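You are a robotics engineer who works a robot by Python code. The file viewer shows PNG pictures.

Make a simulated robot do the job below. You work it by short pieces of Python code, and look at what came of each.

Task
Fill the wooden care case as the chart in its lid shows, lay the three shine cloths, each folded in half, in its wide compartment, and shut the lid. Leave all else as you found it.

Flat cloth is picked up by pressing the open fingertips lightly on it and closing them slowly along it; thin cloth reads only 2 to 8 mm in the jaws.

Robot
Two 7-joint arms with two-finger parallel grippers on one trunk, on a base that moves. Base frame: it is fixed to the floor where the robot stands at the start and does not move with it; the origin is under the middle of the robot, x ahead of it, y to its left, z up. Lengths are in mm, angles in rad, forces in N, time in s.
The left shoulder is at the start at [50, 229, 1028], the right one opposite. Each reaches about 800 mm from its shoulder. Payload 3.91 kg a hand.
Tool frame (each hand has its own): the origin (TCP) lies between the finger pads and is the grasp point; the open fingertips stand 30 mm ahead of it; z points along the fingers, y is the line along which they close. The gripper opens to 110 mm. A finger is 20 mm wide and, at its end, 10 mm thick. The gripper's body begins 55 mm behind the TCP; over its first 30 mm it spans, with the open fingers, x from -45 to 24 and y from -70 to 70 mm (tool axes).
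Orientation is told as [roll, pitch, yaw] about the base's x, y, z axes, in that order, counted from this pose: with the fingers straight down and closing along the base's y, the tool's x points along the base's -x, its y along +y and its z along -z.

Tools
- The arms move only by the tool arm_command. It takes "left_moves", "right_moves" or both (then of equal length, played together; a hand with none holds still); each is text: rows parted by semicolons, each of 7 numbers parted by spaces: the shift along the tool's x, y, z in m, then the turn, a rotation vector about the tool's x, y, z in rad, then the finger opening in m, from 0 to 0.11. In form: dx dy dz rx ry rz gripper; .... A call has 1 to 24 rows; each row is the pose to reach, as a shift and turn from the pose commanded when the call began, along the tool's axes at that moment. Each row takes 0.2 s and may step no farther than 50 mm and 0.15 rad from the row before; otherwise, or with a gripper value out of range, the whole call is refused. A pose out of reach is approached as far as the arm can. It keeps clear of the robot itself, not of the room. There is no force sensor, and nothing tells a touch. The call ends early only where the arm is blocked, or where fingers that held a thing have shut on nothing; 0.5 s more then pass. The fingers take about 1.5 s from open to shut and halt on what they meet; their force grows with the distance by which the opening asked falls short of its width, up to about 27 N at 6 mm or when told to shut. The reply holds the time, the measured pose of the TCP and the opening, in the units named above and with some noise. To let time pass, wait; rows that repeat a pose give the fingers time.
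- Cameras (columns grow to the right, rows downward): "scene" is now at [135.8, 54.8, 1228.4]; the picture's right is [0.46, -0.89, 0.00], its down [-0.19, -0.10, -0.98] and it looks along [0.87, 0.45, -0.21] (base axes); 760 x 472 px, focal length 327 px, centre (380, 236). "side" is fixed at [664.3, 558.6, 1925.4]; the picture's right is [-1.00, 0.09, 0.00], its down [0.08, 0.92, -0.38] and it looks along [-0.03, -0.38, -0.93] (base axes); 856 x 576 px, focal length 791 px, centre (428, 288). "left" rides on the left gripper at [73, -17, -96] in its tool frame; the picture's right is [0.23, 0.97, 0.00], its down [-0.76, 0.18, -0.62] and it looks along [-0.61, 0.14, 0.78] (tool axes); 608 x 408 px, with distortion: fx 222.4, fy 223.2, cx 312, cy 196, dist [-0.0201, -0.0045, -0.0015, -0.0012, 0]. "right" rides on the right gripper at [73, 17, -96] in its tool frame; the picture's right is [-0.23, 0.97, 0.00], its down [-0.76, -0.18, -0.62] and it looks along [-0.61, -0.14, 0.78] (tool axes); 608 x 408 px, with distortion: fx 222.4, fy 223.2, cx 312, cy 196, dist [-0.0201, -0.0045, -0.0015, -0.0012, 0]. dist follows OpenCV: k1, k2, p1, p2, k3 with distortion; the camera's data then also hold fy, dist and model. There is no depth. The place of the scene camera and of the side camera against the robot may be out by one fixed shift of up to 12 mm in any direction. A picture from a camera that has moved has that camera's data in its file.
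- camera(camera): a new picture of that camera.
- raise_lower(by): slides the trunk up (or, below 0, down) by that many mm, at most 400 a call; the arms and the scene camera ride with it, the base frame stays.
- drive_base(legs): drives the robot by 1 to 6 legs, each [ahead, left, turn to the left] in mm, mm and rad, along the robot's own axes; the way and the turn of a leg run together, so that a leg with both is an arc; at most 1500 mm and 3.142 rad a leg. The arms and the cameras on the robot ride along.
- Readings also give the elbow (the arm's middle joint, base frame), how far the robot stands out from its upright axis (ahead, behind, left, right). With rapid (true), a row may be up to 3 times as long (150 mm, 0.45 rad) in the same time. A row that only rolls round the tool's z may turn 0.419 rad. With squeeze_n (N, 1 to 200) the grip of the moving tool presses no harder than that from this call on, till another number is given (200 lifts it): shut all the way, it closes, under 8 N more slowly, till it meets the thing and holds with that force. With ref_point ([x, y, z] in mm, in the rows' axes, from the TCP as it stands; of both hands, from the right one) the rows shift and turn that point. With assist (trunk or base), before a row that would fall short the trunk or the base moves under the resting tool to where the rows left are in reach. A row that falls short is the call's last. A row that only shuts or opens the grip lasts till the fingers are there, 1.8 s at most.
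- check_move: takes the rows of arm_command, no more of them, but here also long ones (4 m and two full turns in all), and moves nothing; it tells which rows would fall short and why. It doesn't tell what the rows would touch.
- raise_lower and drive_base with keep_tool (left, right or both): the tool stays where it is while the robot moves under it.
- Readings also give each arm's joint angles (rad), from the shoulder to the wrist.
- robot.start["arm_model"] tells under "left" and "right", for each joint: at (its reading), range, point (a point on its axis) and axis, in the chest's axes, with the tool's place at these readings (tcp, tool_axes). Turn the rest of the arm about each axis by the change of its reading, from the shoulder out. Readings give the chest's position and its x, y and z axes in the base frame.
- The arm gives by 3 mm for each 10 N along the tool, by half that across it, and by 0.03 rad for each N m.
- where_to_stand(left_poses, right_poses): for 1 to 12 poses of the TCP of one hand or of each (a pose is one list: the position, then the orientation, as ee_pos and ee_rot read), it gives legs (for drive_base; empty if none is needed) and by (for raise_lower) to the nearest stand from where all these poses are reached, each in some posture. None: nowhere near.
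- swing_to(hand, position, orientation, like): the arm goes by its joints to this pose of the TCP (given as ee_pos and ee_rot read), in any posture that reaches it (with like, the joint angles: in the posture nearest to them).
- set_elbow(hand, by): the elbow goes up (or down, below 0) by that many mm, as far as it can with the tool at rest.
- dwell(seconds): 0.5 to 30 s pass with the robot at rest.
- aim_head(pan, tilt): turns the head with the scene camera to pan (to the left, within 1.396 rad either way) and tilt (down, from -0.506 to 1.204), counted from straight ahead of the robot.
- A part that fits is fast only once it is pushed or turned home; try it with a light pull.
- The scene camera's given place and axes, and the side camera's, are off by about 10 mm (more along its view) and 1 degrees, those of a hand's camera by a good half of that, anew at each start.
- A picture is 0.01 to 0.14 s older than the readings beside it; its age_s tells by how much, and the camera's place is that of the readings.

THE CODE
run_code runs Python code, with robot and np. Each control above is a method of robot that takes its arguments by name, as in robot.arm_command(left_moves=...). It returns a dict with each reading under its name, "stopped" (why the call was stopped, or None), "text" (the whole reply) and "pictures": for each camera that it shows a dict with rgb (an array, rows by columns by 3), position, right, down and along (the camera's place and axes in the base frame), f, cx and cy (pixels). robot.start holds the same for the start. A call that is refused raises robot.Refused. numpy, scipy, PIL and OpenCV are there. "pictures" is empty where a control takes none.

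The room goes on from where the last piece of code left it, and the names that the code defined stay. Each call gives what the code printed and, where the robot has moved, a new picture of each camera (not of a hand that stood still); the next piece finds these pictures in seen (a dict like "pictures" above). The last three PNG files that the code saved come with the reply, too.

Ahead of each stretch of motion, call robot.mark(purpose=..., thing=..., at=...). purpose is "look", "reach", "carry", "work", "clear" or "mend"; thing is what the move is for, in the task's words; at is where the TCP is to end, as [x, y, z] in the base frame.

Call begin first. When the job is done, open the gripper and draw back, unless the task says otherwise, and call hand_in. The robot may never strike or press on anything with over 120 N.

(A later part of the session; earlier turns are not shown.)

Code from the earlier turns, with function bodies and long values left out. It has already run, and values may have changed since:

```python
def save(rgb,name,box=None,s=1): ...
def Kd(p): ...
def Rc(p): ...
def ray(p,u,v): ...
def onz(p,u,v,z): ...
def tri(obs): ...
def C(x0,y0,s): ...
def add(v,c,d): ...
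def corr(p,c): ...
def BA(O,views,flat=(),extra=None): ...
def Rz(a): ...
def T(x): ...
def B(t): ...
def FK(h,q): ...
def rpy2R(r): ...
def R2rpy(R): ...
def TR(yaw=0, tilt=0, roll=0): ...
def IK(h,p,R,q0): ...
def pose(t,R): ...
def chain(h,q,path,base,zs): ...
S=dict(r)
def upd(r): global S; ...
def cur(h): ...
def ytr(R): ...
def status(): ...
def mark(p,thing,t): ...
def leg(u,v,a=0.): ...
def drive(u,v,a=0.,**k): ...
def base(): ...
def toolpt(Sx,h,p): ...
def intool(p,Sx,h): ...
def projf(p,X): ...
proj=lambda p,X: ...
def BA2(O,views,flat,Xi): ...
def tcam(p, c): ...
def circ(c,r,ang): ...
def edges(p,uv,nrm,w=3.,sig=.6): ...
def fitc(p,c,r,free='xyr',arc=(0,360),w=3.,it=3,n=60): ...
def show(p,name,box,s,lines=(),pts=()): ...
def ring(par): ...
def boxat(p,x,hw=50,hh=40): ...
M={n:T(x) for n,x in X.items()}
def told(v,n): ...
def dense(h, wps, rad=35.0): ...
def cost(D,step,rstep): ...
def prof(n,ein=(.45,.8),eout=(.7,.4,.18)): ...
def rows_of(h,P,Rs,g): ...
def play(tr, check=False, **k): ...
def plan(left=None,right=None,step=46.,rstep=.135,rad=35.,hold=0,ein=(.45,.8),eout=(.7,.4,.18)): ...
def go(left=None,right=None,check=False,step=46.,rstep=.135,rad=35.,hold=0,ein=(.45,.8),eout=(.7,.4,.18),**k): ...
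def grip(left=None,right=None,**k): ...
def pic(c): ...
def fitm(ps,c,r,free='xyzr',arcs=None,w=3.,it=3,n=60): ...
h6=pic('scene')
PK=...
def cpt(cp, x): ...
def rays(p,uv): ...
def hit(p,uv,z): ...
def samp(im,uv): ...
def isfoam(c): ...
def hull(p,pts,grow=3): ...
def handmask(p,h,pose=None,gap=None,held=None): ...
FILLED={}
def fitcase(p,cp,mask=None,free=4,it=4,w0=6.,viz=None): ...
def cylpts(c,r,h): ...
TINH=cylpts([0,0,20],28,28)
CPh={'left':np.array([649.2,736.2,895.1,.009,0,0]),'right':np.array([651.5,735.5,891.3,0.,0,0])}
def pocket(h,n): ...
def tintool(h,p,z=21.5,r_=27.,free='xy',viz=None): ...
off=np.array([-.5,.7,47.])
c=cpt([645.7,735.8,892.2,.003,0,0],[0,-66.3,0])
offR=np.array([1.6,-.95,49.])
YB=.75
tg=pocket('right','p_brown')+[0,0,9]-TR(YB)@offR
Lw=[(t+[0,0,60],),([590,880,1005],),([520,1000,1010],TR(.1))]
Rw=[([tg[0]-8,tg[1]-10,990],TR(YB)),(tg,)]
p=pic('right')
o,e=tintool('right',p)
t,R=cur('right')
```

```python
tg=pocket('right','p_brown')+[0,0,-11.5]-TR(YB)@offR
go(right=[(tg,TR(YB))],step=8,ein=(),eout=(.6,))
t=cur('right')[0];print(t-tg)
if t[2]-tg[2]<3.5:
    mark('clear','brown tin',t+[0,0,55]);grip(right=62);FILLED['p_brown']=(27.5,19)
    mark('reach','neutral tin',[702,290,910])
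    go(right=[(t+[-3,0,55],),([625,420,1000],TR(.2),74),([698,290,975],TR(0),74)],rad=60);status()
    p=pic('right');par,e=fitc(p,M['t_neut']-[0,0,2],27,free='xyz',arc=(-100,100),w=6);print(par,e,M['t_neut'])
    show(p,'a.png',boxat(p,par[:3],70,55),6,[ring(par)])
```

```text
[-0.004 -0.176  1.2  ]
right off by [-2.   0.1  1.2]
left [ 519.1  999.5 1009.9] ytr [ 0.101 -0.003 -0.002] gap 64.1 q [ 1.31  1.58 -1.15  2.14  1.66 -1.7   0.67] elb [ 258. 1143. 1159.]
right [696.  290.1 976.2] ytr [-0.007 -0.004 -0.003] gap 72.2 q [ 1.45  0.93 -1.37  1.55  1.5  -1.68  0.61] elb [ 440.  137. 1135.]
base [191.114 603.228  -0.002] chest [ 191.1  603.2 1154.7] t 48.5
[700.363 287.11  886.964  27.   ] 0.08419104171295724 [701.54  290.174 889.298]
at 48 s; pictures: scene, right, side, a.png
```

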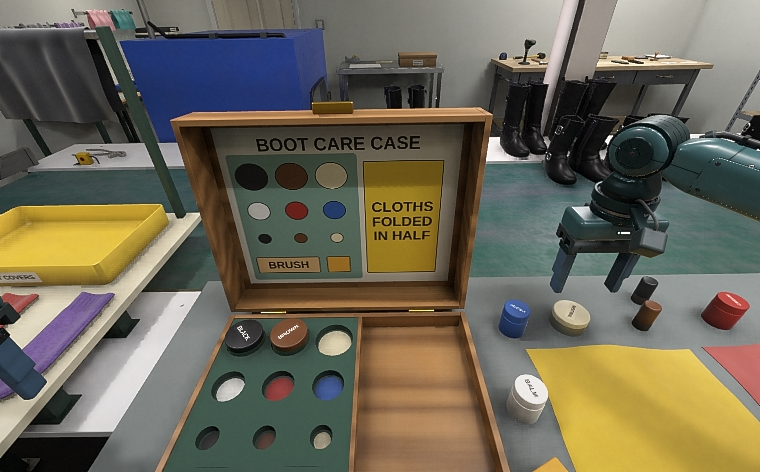

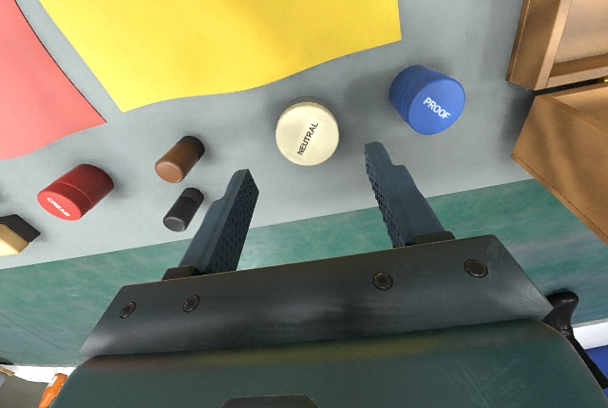

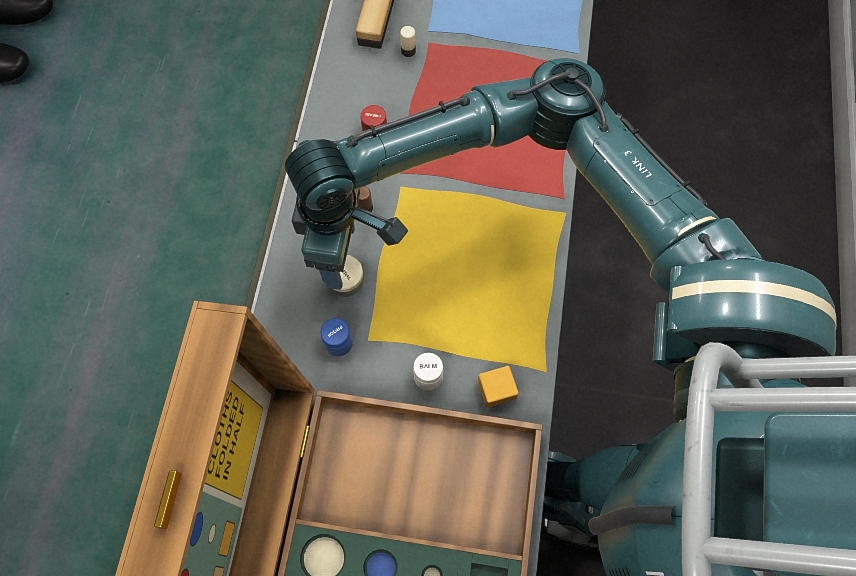

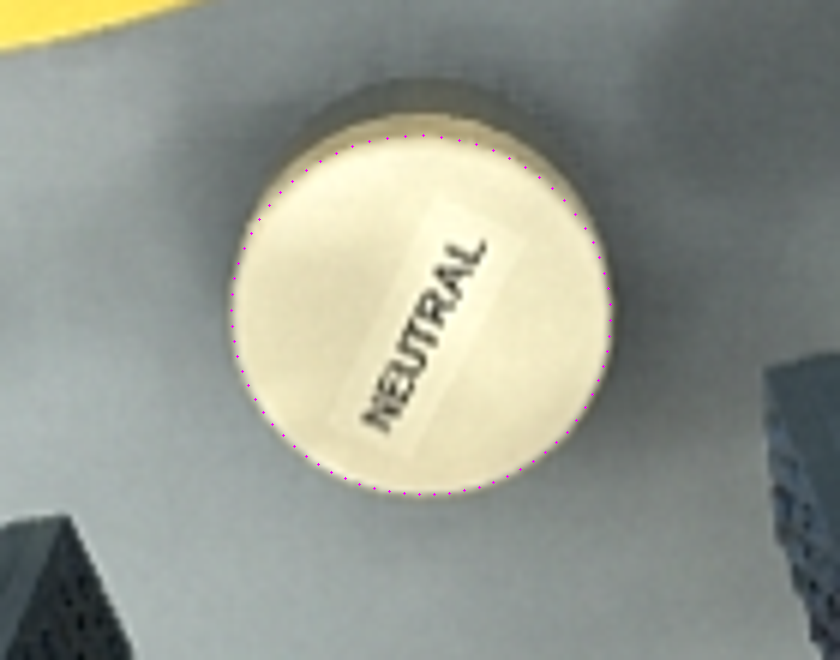

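```python
YO={'right':-.95,'left':.7}
for n,r_ in(('j_blue',18.7),('s_brown',11),('s_black',11),('j_red',18.7)):
    c=M[n]+[-1,-3,-2];a=np.degrees(np.arctan2(*(c-p['position'])[1::-1]))
    print(n,fitc(p,c,r_,free='xyr',arc=(a-85,a+85),w=5),M[n])
tg=par[:3]-TR(0)@[0,YO['right'],21.5]
go(right=[(tg+[0,0,30],TR(0),72),(tg,)],step=30)
grip(right=0,squeeze_n=16);print(S['right_finger_gap'])
p=pic('right');o,e=tintool('right',p,free='xyz');print(o,e);o,e=tintool('right',p);print(o,e)
offR=np.array([o[0],YO['right'],49.]);t=cur('right')[0]
tg=pocket('right','p_neut')+[0,0,9]-TR(YB)@offR
mark('carry','neutral tin',tg-[0,0,20])
go(right=[(t+[0,0,70],),([630,400,990],TR(.2)),([tg[0]-8,tg[1]-10,985],TR(YB)),(tg,)],rad=45);status()
p=pic('right');CPh['right']=fitcase(p,CPh['right'],handmask(p,'right',held=TINH),viz='a.png');o,e=tintool('right',p);print(o,e)
t,R=cur('right');print('tin bottom minus pocket',t+R@offR-pocket('right','p_neut'))
```

```text
j_blue (array([690.726, 383.174, 907.825,  19.34 ]), 0.12533882219478498) [692.303 386.571 909.825]
s_brown (array([693.546, 167.866, 907.607,  11.831]), 0.08380143024212694) [696.135 171.994 909.607]
s_black (array([751.07 , 132.689, 907.464,  11.601]), 0.03980848860238771) [752.257 137.949 909.464]
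j_red (array([702.708,  31.105, 907.91 ,  19.272]), 0.052508050705227786) [704.655  39.138 909.91 ]
53.3
[-1.874 -1.    22.89 ] 0.10505746999077108
[-0.583 -0.835 21.501] 0.11889146837164644
left [ 519.1  999.5 1009.9] ytr [ 0.101 -0.003 -0.002] gap 64.1 q [ 1.3   1.59 -1.16  2.14  1.66 -1.69  0.67] elb [ 257. 1142. 1162.]
right [649.2 669.5 948.2] ytr [ 0.752 -0.002  0.   ] gap 53.3 q [ 1.45  0.02 -1.48  1.33  1.43 -1.63  0.54] elb [ 548.  387. 1123.]
base [191.114 603.228  -0.002] chest [ 191.1  603.2 1158.4] t 53.9
 case [650.552 735.249 890.885  -0.      0.      0.   ] n 178 res 0.09 bias -0.16
[-0.193 -1.556 21.5  ] 0.12838506186851825
tin bottom minus pocket [-0.35   0.18   8.314]
at 54 s; pictures: scene, right, side, a.png
```

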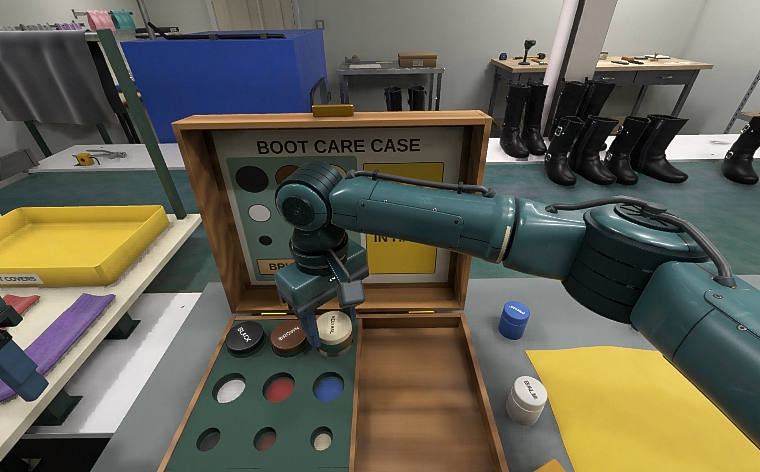

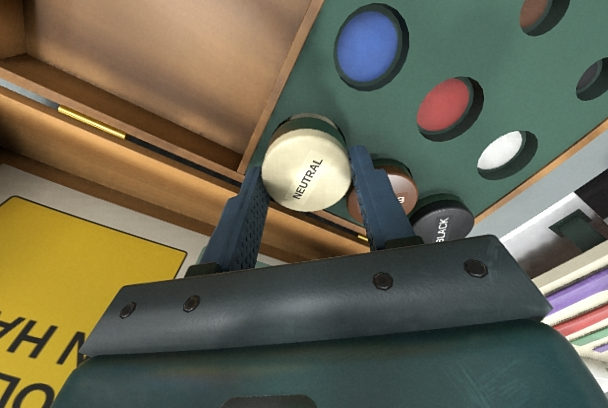

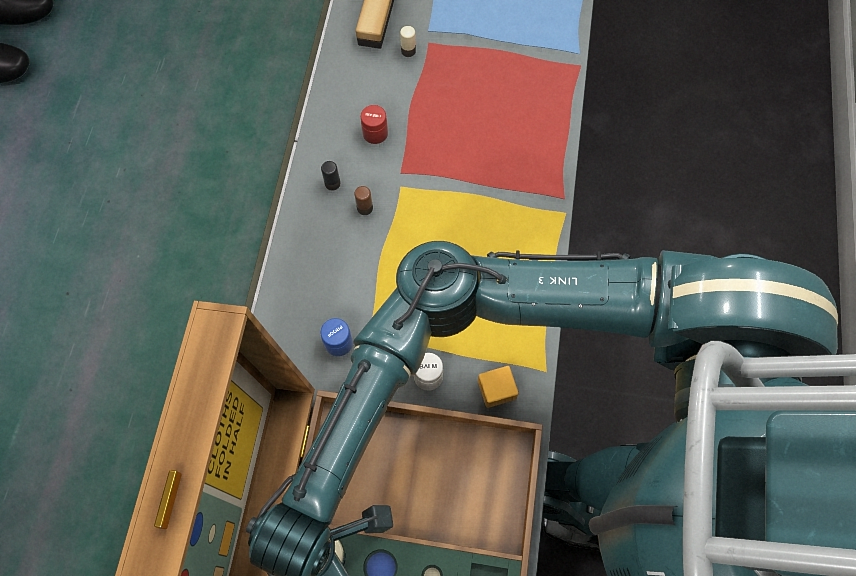

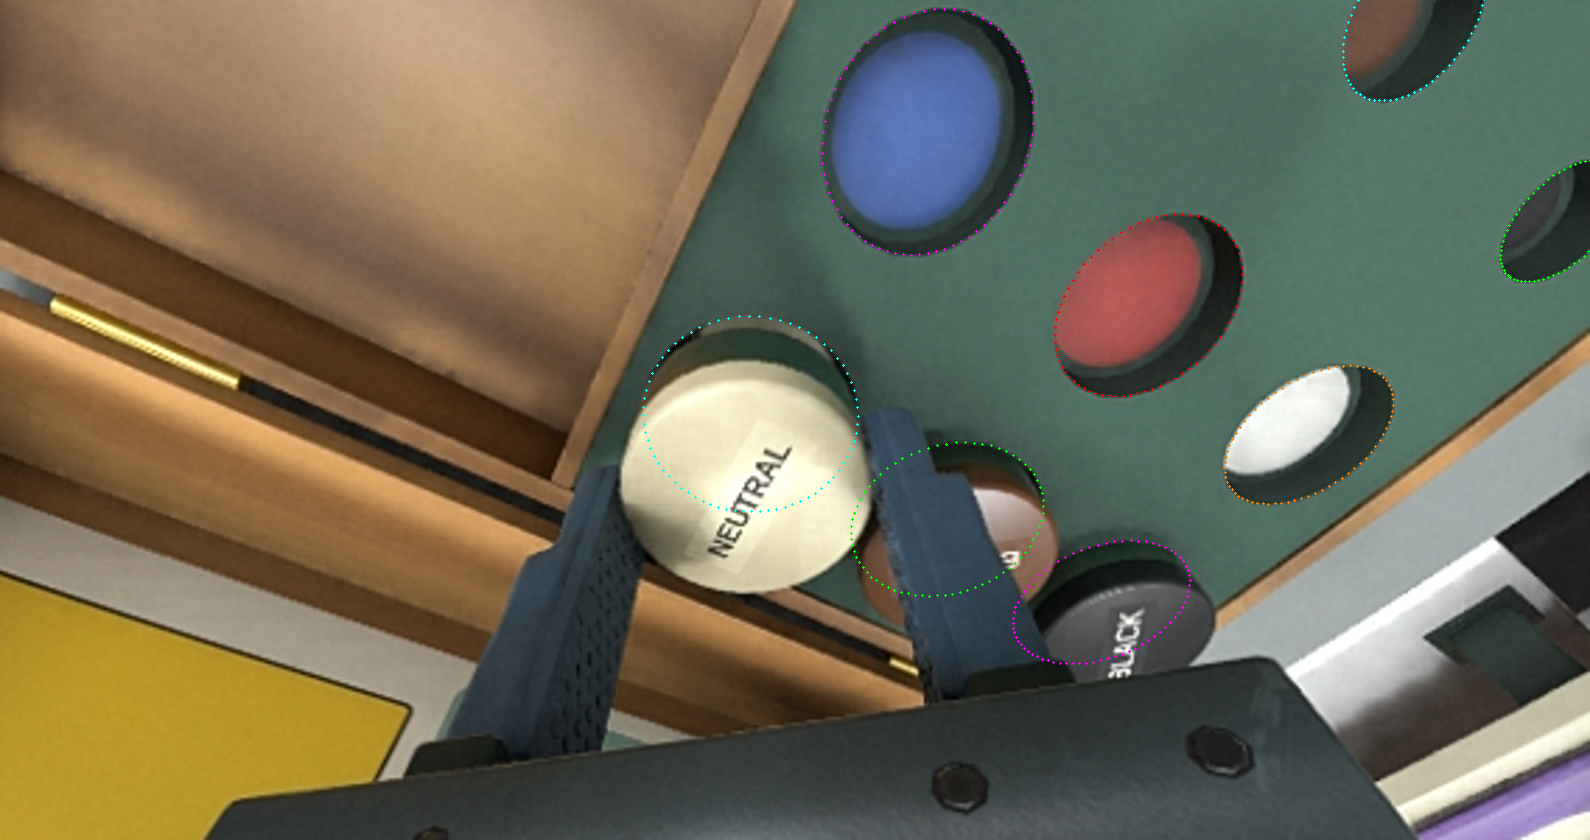

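```python
def insert(h,n,off,R,thing,gap,fill,tol=3.5):
    tg=pocket(h,n)+[0,0,-11.3]-R@off
    go(**{h:[(tg,R)]},step=8,ein=(),eout=(.6,))
    t=cur(h)[0];print('insert err',t-tg)
    if t[2]-tg[2]>tol: return False
    mark('clear',thing,t+[0,0,55]);grip(**{h:gap});FILLED[n]=fill;return True
def look_round(h,n,r_,c=None,free='xyz',viz='a.png'):
    p=pic(h);c=M[n]+[-1,-3,-2] if c is None else np.array(c,float);a=np.degrees(np.arctan2(*(c-p['position'])[1::-1]))
    par,e=fitc(p,c,r_,free=free,arc=(a-95,a+95),w=6);print(n,par,round(e,2))
    if viz: show(p,viz,boxat(p,par[:3],70,55),5,[ring(par)])
    return par
if insert('right','p_neut',offR,TR(YB),'neutral tin',62,(27.5,19)):
    t=cur('right')[0]
    mark('reach','blue jar',[691,383,918])
    go(right=[(t+[-3,0,55],),([630,440,1000],TR(.6),60),([688,380,985],TR(.6),60)],rad=50);status()
    par=look_round('right','j_blue',19.,[690.7,383.2,908],free='xyr')
```

```text
insert err [ 0.765  0.21  -0.085]
left [ 519.   999.6 1010. ] ytr [ 0.101 -0.003 -0.002] gap 64.1 q [ 1.3   1.59 -1.15  2.14  1.66 -1.7   0.67] elb [ 257. 1142. 1161.]
right [686.7 380.1 984.8] ytr [ 0.595 -0.002  0.002] gap 59.3 q [ 1.46  0.77 -1.36  1.63  1.5  -1.71  0.25] elb [ 475.  171. 1136.]
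base [191.063 603.421  -0.002] chest [ 191.1  603.4 1157.3] t 58.1
j_blue [691.713 383.22  908.     19.147] 0.12
at 58 s; pictures: scene, right, side, a.png
```

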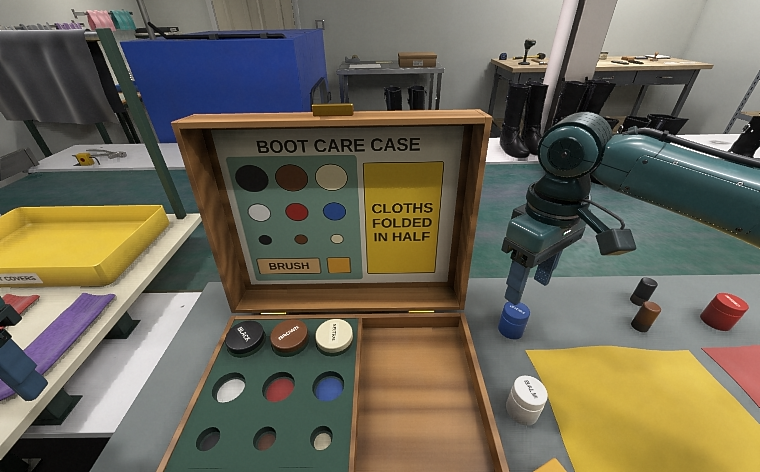

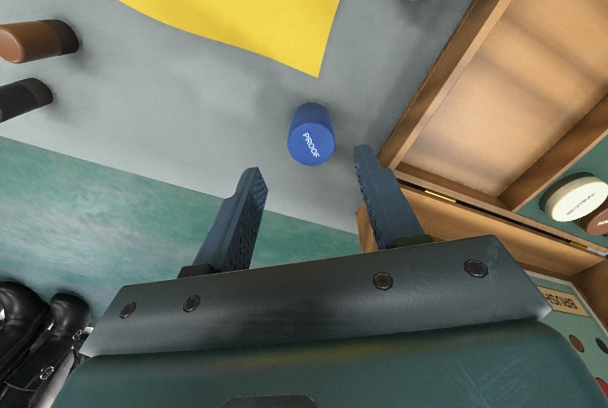

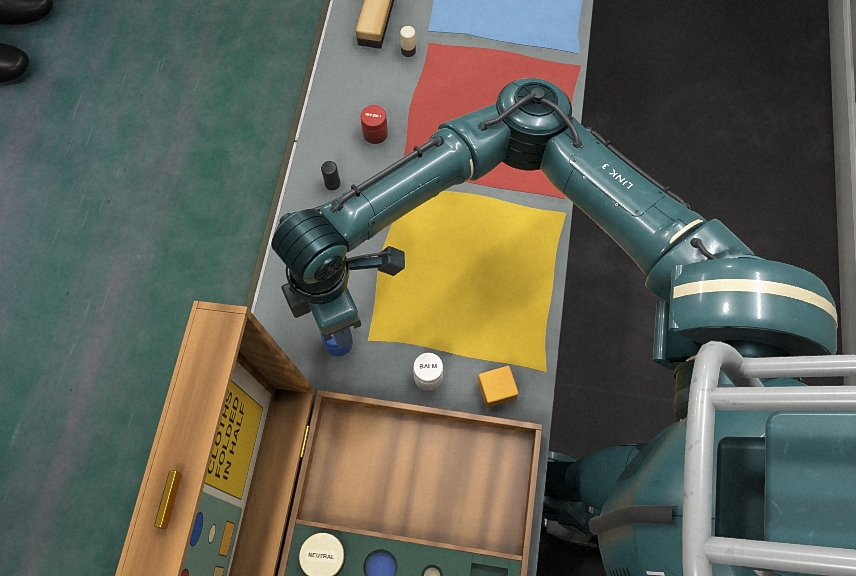

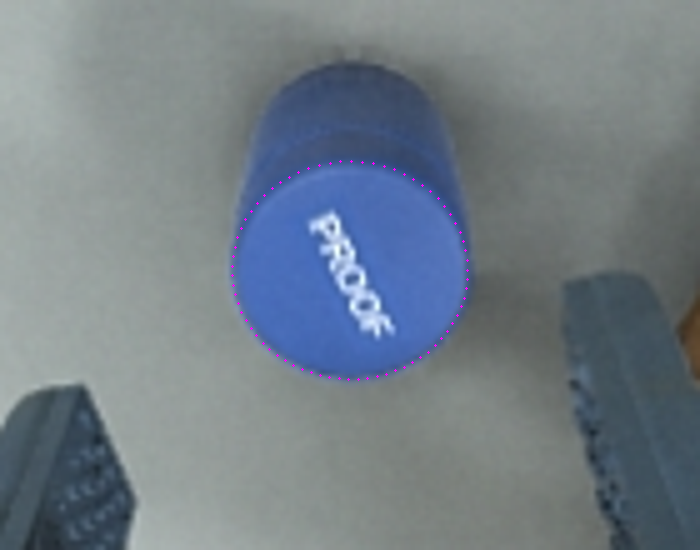

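```python
ZT={'right':859.5,'left':863.2}
def held_off(h,p,ztop,zbot,r_,rb=None,viz=None):
    t,R=cur(h);yw=np.degrees(ytr(R)[0]);rb=rb or r_
    a,e1=fitc(p,t+R@[0,YO[h],ztop],r_,free='xy',arc=(yw-75,yw+75),w=5)
    b,e2=fitc(p,np.r_[a[:2],(t+R@[0,0,zbot])[2]],rb,free='xy',arc=(yw+115,yw+245),w=3)
    oa,ob=R.T@(a[:3]-t),R.T@(b[:3]-t);print(' top',oa,round(e1,2),'bottom',ob,round(e2,2))
    if viz: show(p,viz,boxat(p,(a[:3]+b[:3])/2,70,60),5,[ring(a),ring(b)])
    return oa,ob
def take(h,par,R,depth,gap,sq=16):
    tg=par[:3]-R@[0,YO[h],depth]
    go(**{h:[(tg+[0,0,35],R,gap),(tg,)]},step=30)
    grip(**{h:0},squeeze_n=sq);print('gap',S[h+'_finger_gap'])
    t=cur(h)[0];return t[2]-par[2],t[2]-ZT[h]
def hover(h,n,off,R,via,thing,heldpts,viz='b.png'):
    tg=pocket(h,n)+[0,0,9]-R@off
    mark('carry',thing,tg-[0,0,20])
    go(**{h:list(via)+[(tg+[-4,-5 if h=='right' else 5,45],R),(tg,)]},rad=45)
    p=pic(h);CPh[h]=fitcase(p,CPh[h],handmask(p,h,held=heldpts),viz=viz)
    t,R=cur(h);print('bottom minus pocket',t+R@off-pocket(h,n),ytr(R));return p
zt_,zb_=take('right',par,TR(.6),9.5,58)
p=pic('right');oa,ob=held_off('right',p,zt_,zb_,19.,18.7,'a.png')
off=np.array([oa[0],YO['right'],zb_]);t=cur('right')[0];JARH=cylpts([0,0,7],20,53)
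p=hover('right','p_blue',off,TR(.6),[(t+[-3,0,70],),([620,440,1005],)],'blue jar',JARH)
```

```text
gap 38.4
 top [ 0.992 -1.061  9.902] 0.14 bottom [ 2.77  -0.975 58.407] 0.25
 case [650.861 735.741 891.67   -0.001   0.      0.   ] n 173 res 0.09 bias -0.13
bottom minus pocket [-0.598 -1.12   8.528] [0.604 0.002 0.   ]
at 64 s; pictures: scene, right, side, a.png, b.png
```

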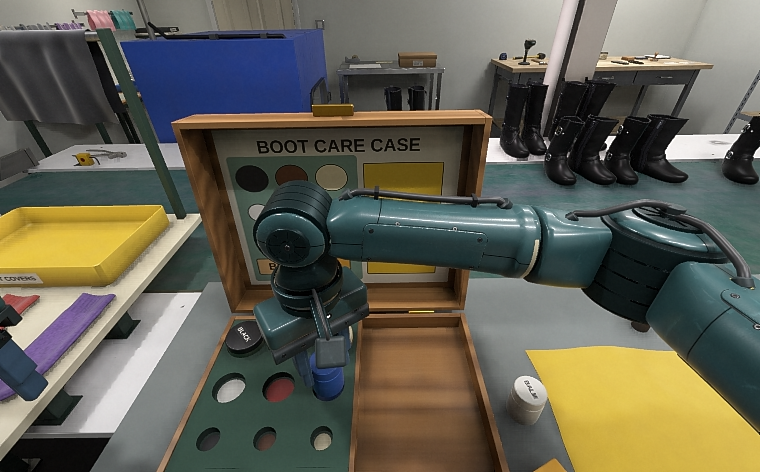

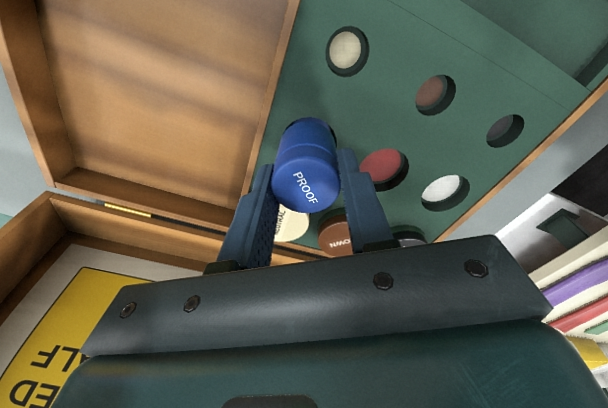

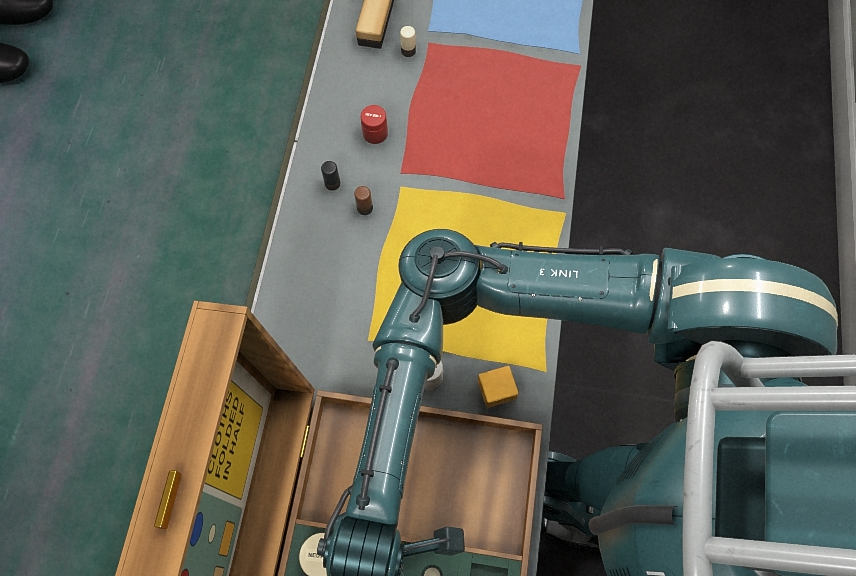

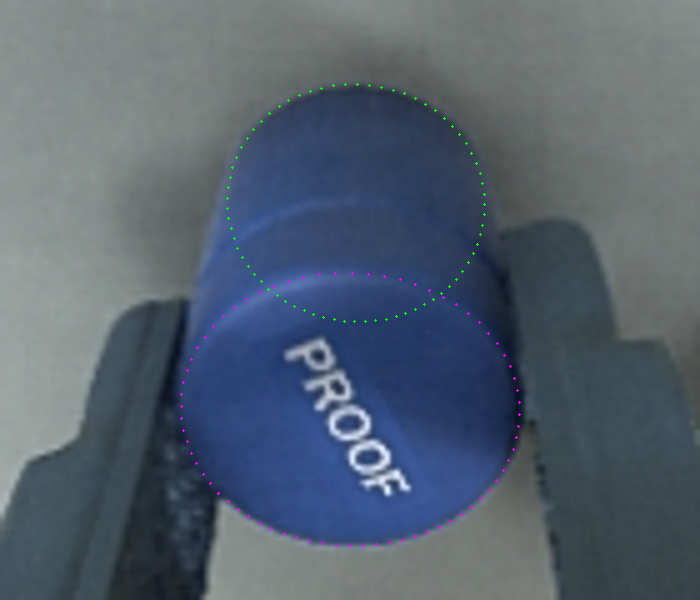

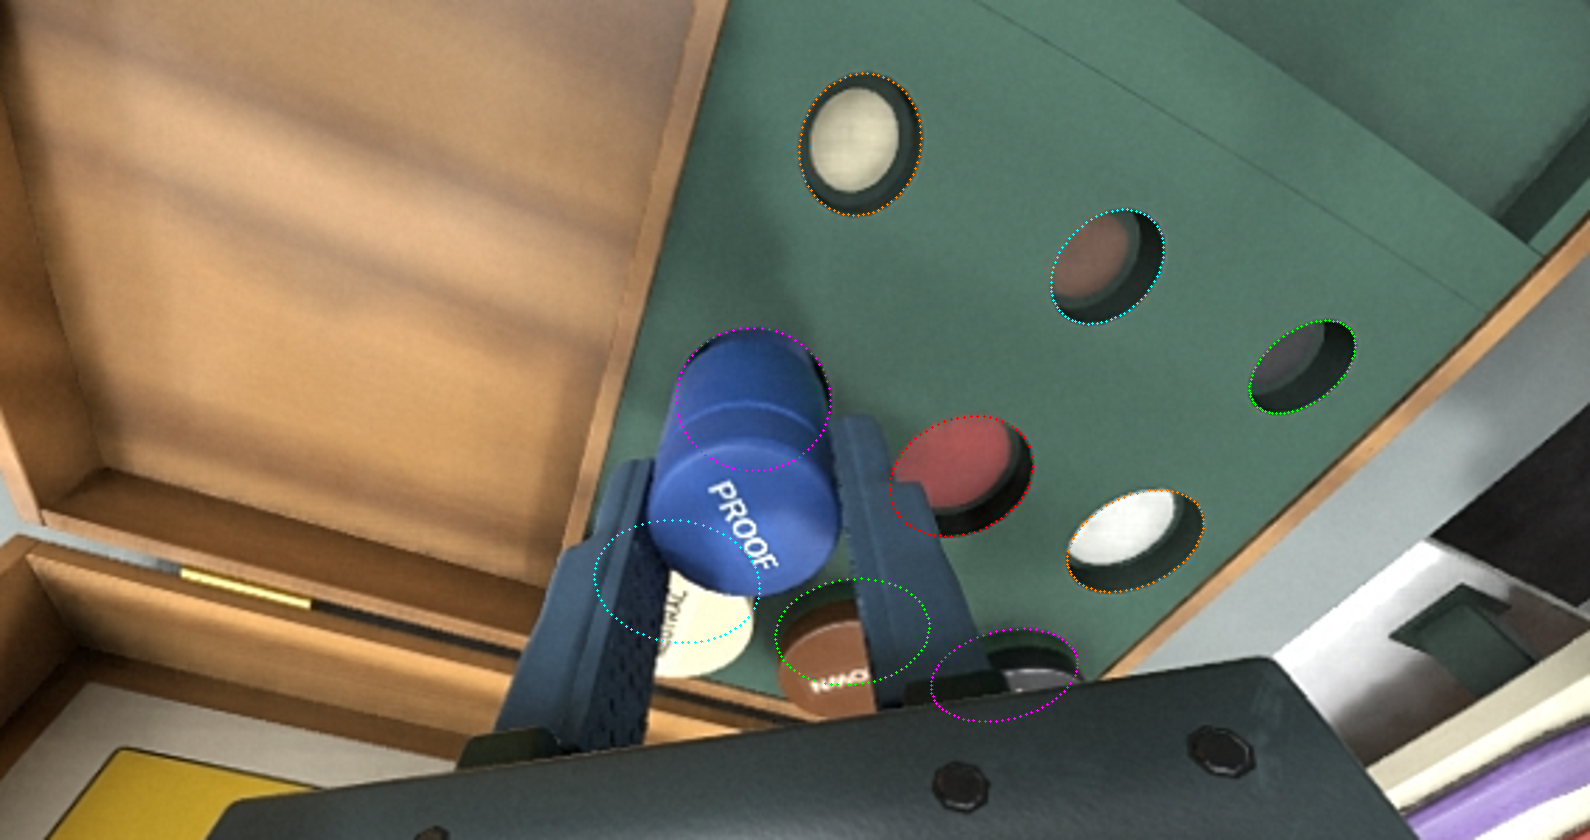

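```python
def insert(h,n,off,R,thing,gap,fill,tol=3.5,c=None):
    tg=(pocket(h,n) if c is None else c)+[0,0,-11.3]-R@off
    go(**{h:[(tg+[0,0,15.5],R),(tg,)]},step=7,rad=2,ein=(.65,),eout=(.7,))
    t=cur(h)[0];print('insert err',t-tg)
    if t[2]-tg[2]>tol: return False
    mark('clear',thing,t+[0,0,55]);grip(**{h:gap})
    if fill: FILLED[n]=fill
    return True
off=np.array([1.8,-1.,zb_])
if insert('right','p_blue',off,TR(.6),'blue jar',48,(20,40)):
    t=cur('right')[0]
    mark('reach','red jar',[703,32,918])
    W=[(t+[0,0,60],),([600,400,1005],TR(.1),58),([699,33,985],TR(-.3),58)]
    go(right=W,check=True)
    go(right=W,rad=50);status()
    par=look_round('right','j_red',19.2,[702.7,32,908],free='xyr')
```

```text
insert err [0.452 0.548 0.03 ]
every row is in reach
left [ 519.   999.6 1010. ] ytr [ 0.101 -0.003 -0.002] gap 64.1 q [ 1.3   1.59 -1.15  2.14  1.66 -1.7   0.67] elb [ 257. 1142. 1162.]
right [699.3  33.3 985.3] ytr [-0.295 -0.     0.   ] gap 58.3 q [ 1.48  1.05 -1.31  0.85  1.42 -1.68  0.09] elb [ 411.  115. 1147.]
base [191.063 603.421  -0.002] chest [ 191.1  603.4 1157.4] t 69.4
j_red [699.72   36.112 908.     19.526] 0.06
at 69 s; pictures: scene, right, side, a.png
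```

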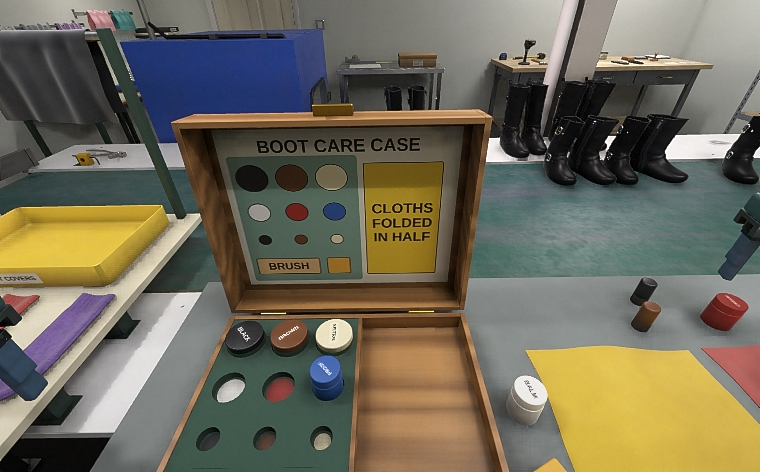

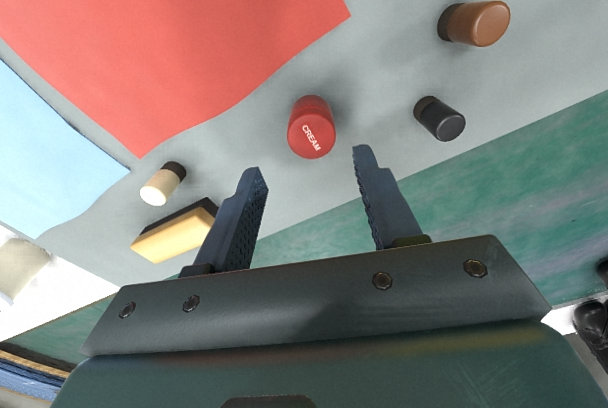

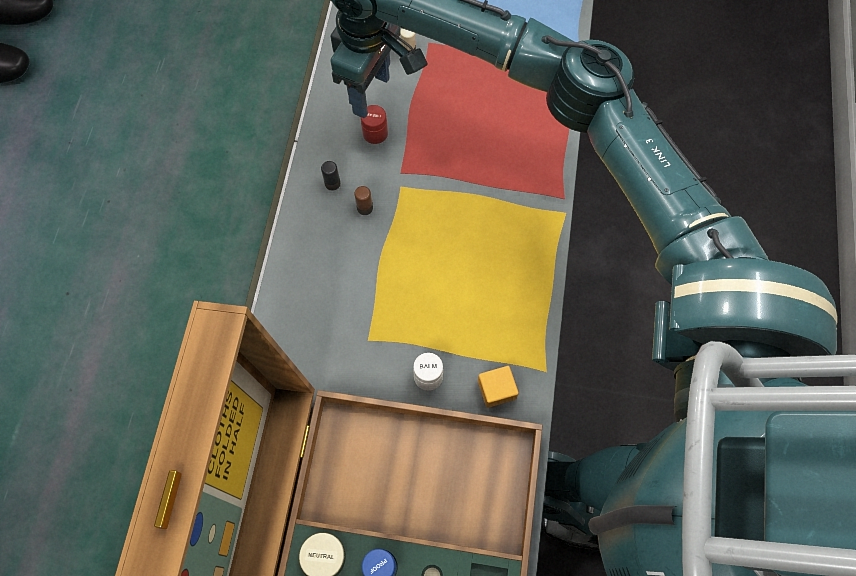

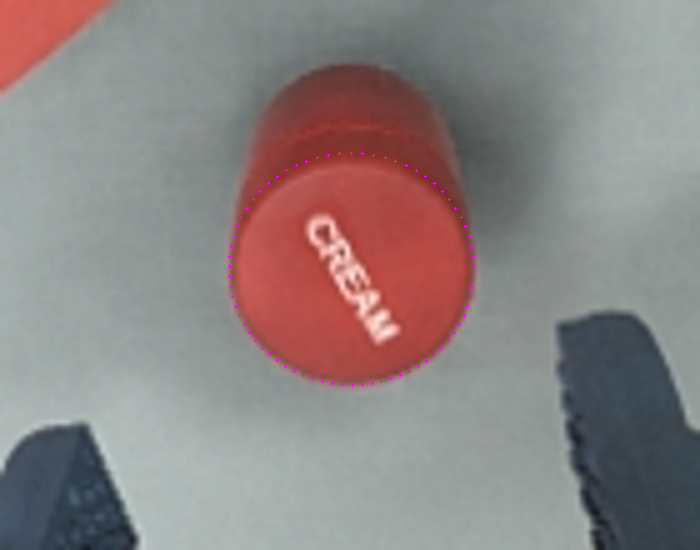

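```python
zt_,zb_=take('right',par,TR(-.3),9.5,56)
p=pic('right');oa,ob=held_off('right',p,zt_,zb_,19.3,19.2,'a.png')
off=np.array([(oa[0]+ob[0])/2,YO['right'],zb_]);t=cur('right')[0]
p=hover('right','p_red',off,TR(.6),[(t+[-3,0,75],),([610,400,1012],TR(.2))],'red jar',JARH);status()
```

```text
gap 38.6
 top [-0.703 -0.097  9.397] 0.12 bottom [ 0.542 -0.091 57.9  ] 0.24
right off by [-0.5 -0.2  1.9]
 case [650.929 735.646 891.668  -0.001   0.      0.   ] n 91 res 0.09 bias -0.11
bottom minus pocket [-0.28  -0.028 10.935] [ 0.598  0.005 -0.002]
left [ 519.2  999.5 1009.9] ytr [ 0.101 -0.003 -0.002] gap 64.1 q [ 1.3   1.59 -1.15  2.14  1.66 -1.69  0.67] elb [ 257. 1142. 1162.]
right [577.5 736.3 960.5] ytr [ 0.598  0.005 -0.002] gap 38.4 q [ 1.47 -0.14 -1.49  1.39  1.45 -1.65  0.93] elb [ 543.  438. 1130.]
base [191.159 603.447  -0.002] chest [ 191.2  603.4 1158.2] t 76.3
at 76 s; pictures: scene, right, side, a.png, b.png
```

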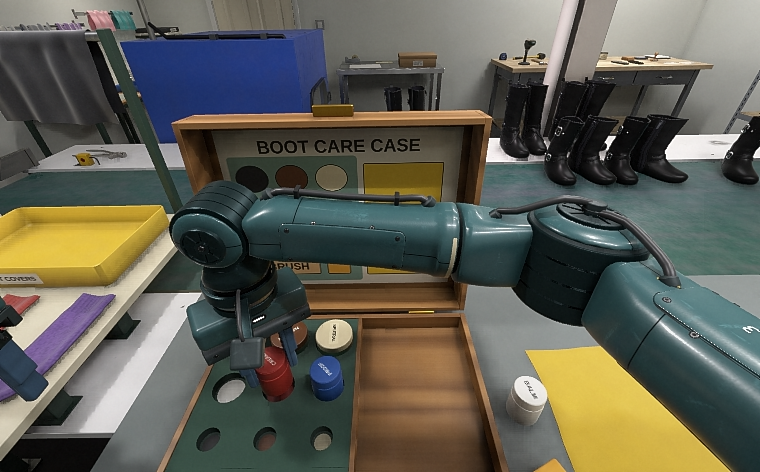

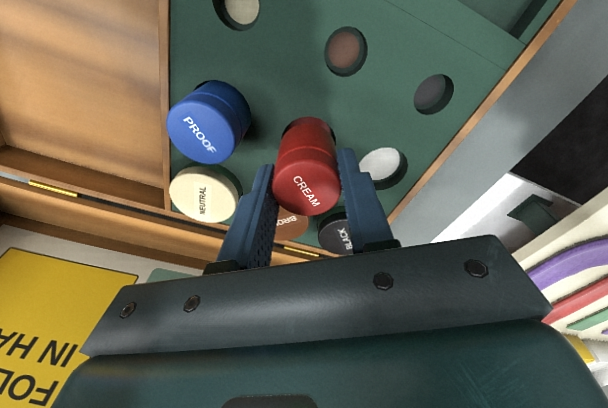

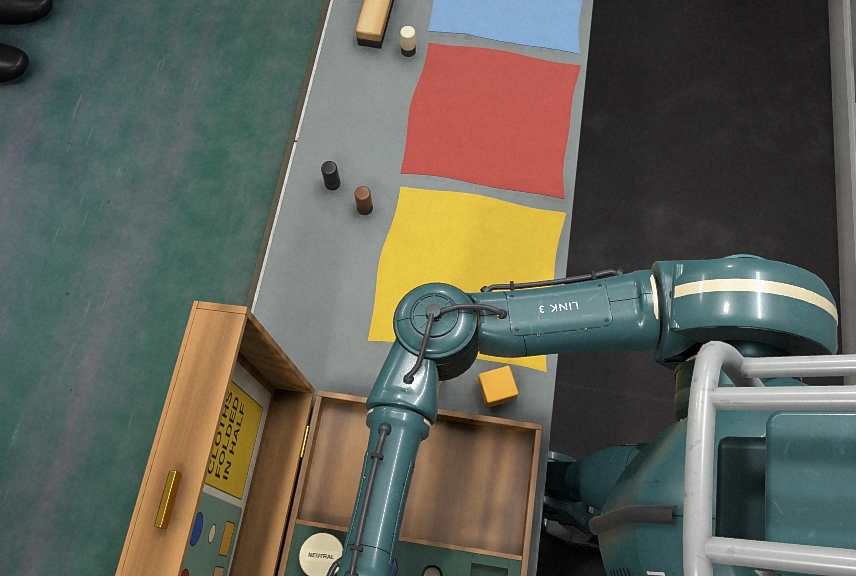

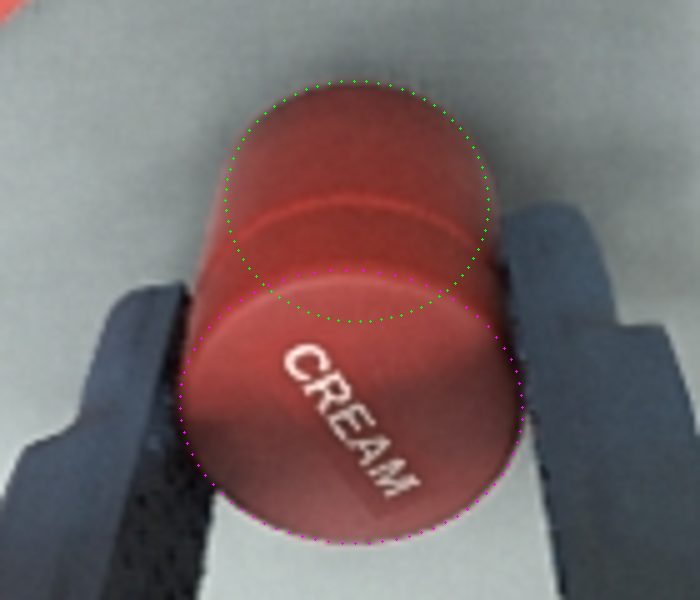

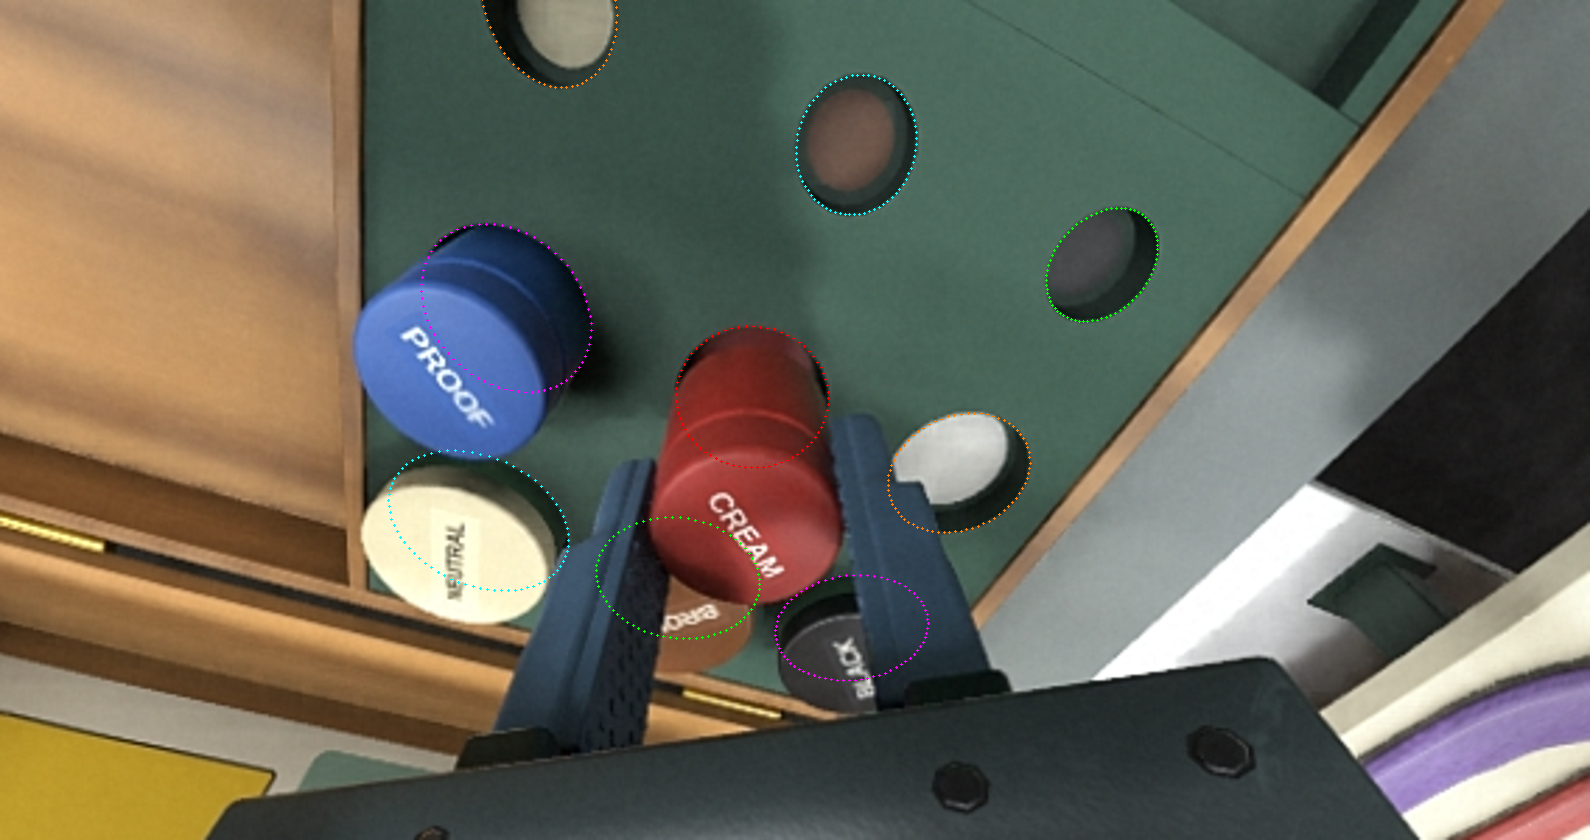

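```python
oa,ob=held_off('right',p,zt_,zb_,19.3,19.2,'a.png')
t,R=cur('right');print((np.array(p['position'])-t)@R)
for k in range(3):
    q=pic('right');t,R=cur('right');print((np.array(q['position'])-t)@R);held_off('right',q,zt_,zb_,19.3,19.2)
for n in('p_white','p_sblack','p_sbrown'):
    for yw in(.6,1.):
        print(n,yw,end=' ');go(right=[(pocket('right',n)+[0,0,110],TR(yw)),(pocket('right',n)+[0,0,47],)],check=True)
```

```text
top [-0.534 -1.41   9.404] 0.11 bottom [ 0.889 -1.83  57.899] 0.24
[ 73.67   19.527 -90.463]
[ 73.67   19.527 -90.463]
 top [-0.545 -1.445  9.404] 0.12 bottom [ 1.087 -1.418 57.897] 0.23
[ 73.67   19.527 -90.463]
 top [-0.533 -1.402  9.404] 0.11 bottom [ 1.057 -1.474 57.898] 0.28
[ 73.67   19.527 -90.463]
 top [-0.54  -1.427  9.404] 0.11 bottom [ 1.046 -1.538 57.898] 0.21
p_white 0.6 every row is in reach
p_white 1.0 every row is in reach
p_sblack 0.6 every row is in reach
p_sblack 1.0 every row is in reach
p_sbrown 0.6 every row is in reach
p_sbrown 1.0 every row is in reach
at 76 s; pictures: scene, side, a.png
```

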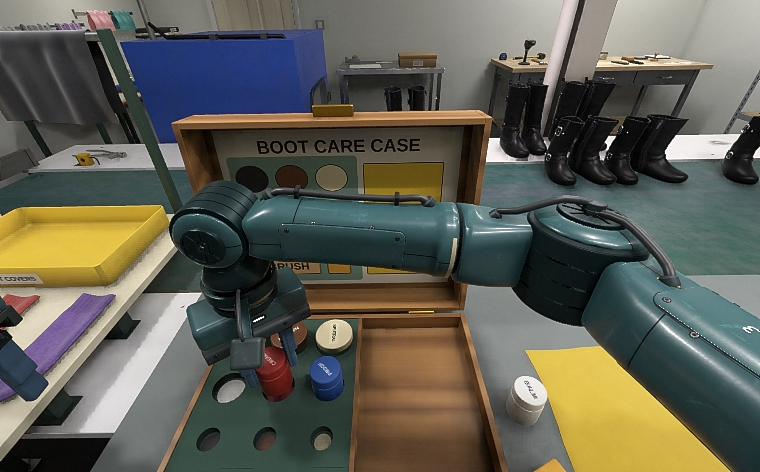

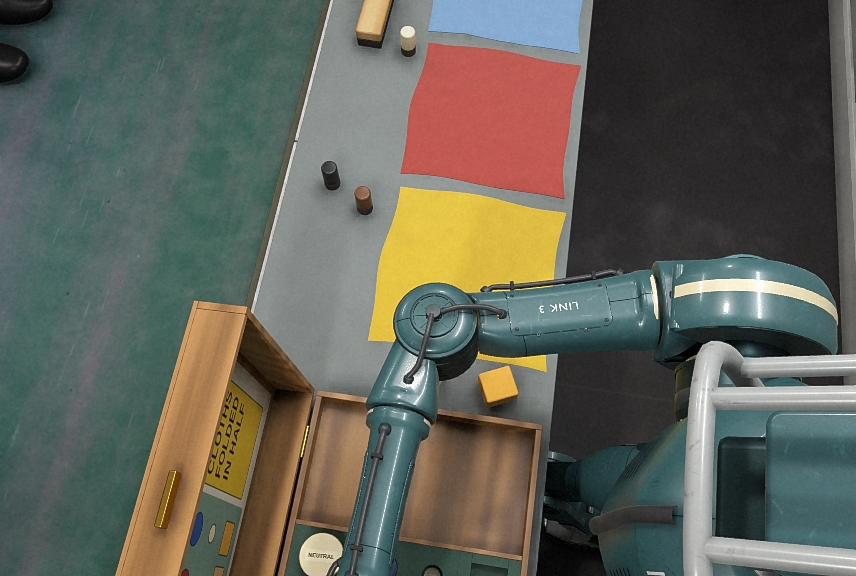

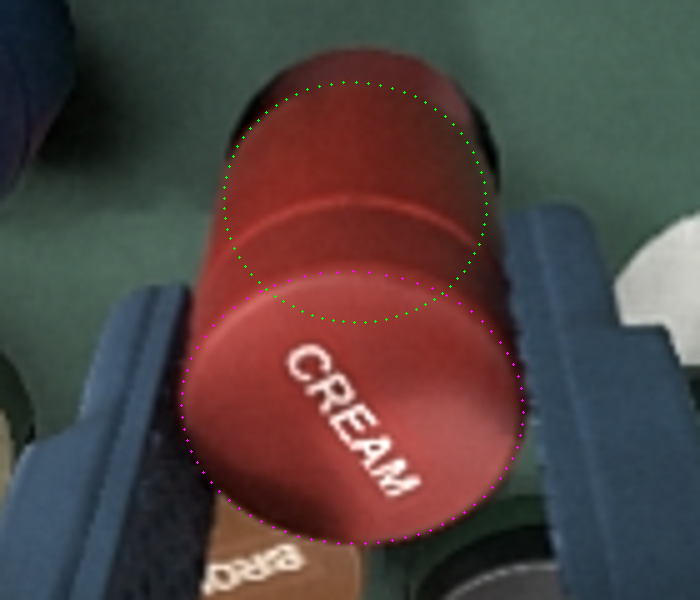

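```python
off=np.array([.25,-1.45,zb_])
if insert('right','p_red',off,TR(.6),'red jar',47,(20,40)):
    t=cur('right')[0]
    mark('reach','white jar',[560,413,918])
    go(right=[(t+[0,0,62],),([560,470,1000],TR(.6),58),([557,411,980],TR(.6),58)],rad=40);status()
    par=look_round('right','j_white',19.3,[560,413,908],free='xyr')
    p=pic('right');r_blk=p;save(p['rgb'],'b.png',None,2)
```

```text
insert err [-0.294  0.207  0.432]
right off by [ 1.9 -0.2 -0.5]
left [ 519.   999.6 1009.9] ytr [ 0.101 -0.003 -0.002] gap 64.1 q [ 1.3   1.59 -1.15  2.14  1.66 -1.69  0.67] elb [ 257. 1142. 1162.]
right [558.9 410.8 979.5] ytr [ 0.61   0.005 -0.002] gap 58.1 q [ 1.4   0.93 -1.34  2.17  1.54 -1.7   0.62] elb [ 439.  138. 1129.]
base [191.134 603.543  -0.002] chest [ 191.1  603.5 1158.3] t 80.6
j_white [560.207 413.263 908.     19.485] 0.03
at 81 s; pictures: scene, right, side, a.png, b.png
```

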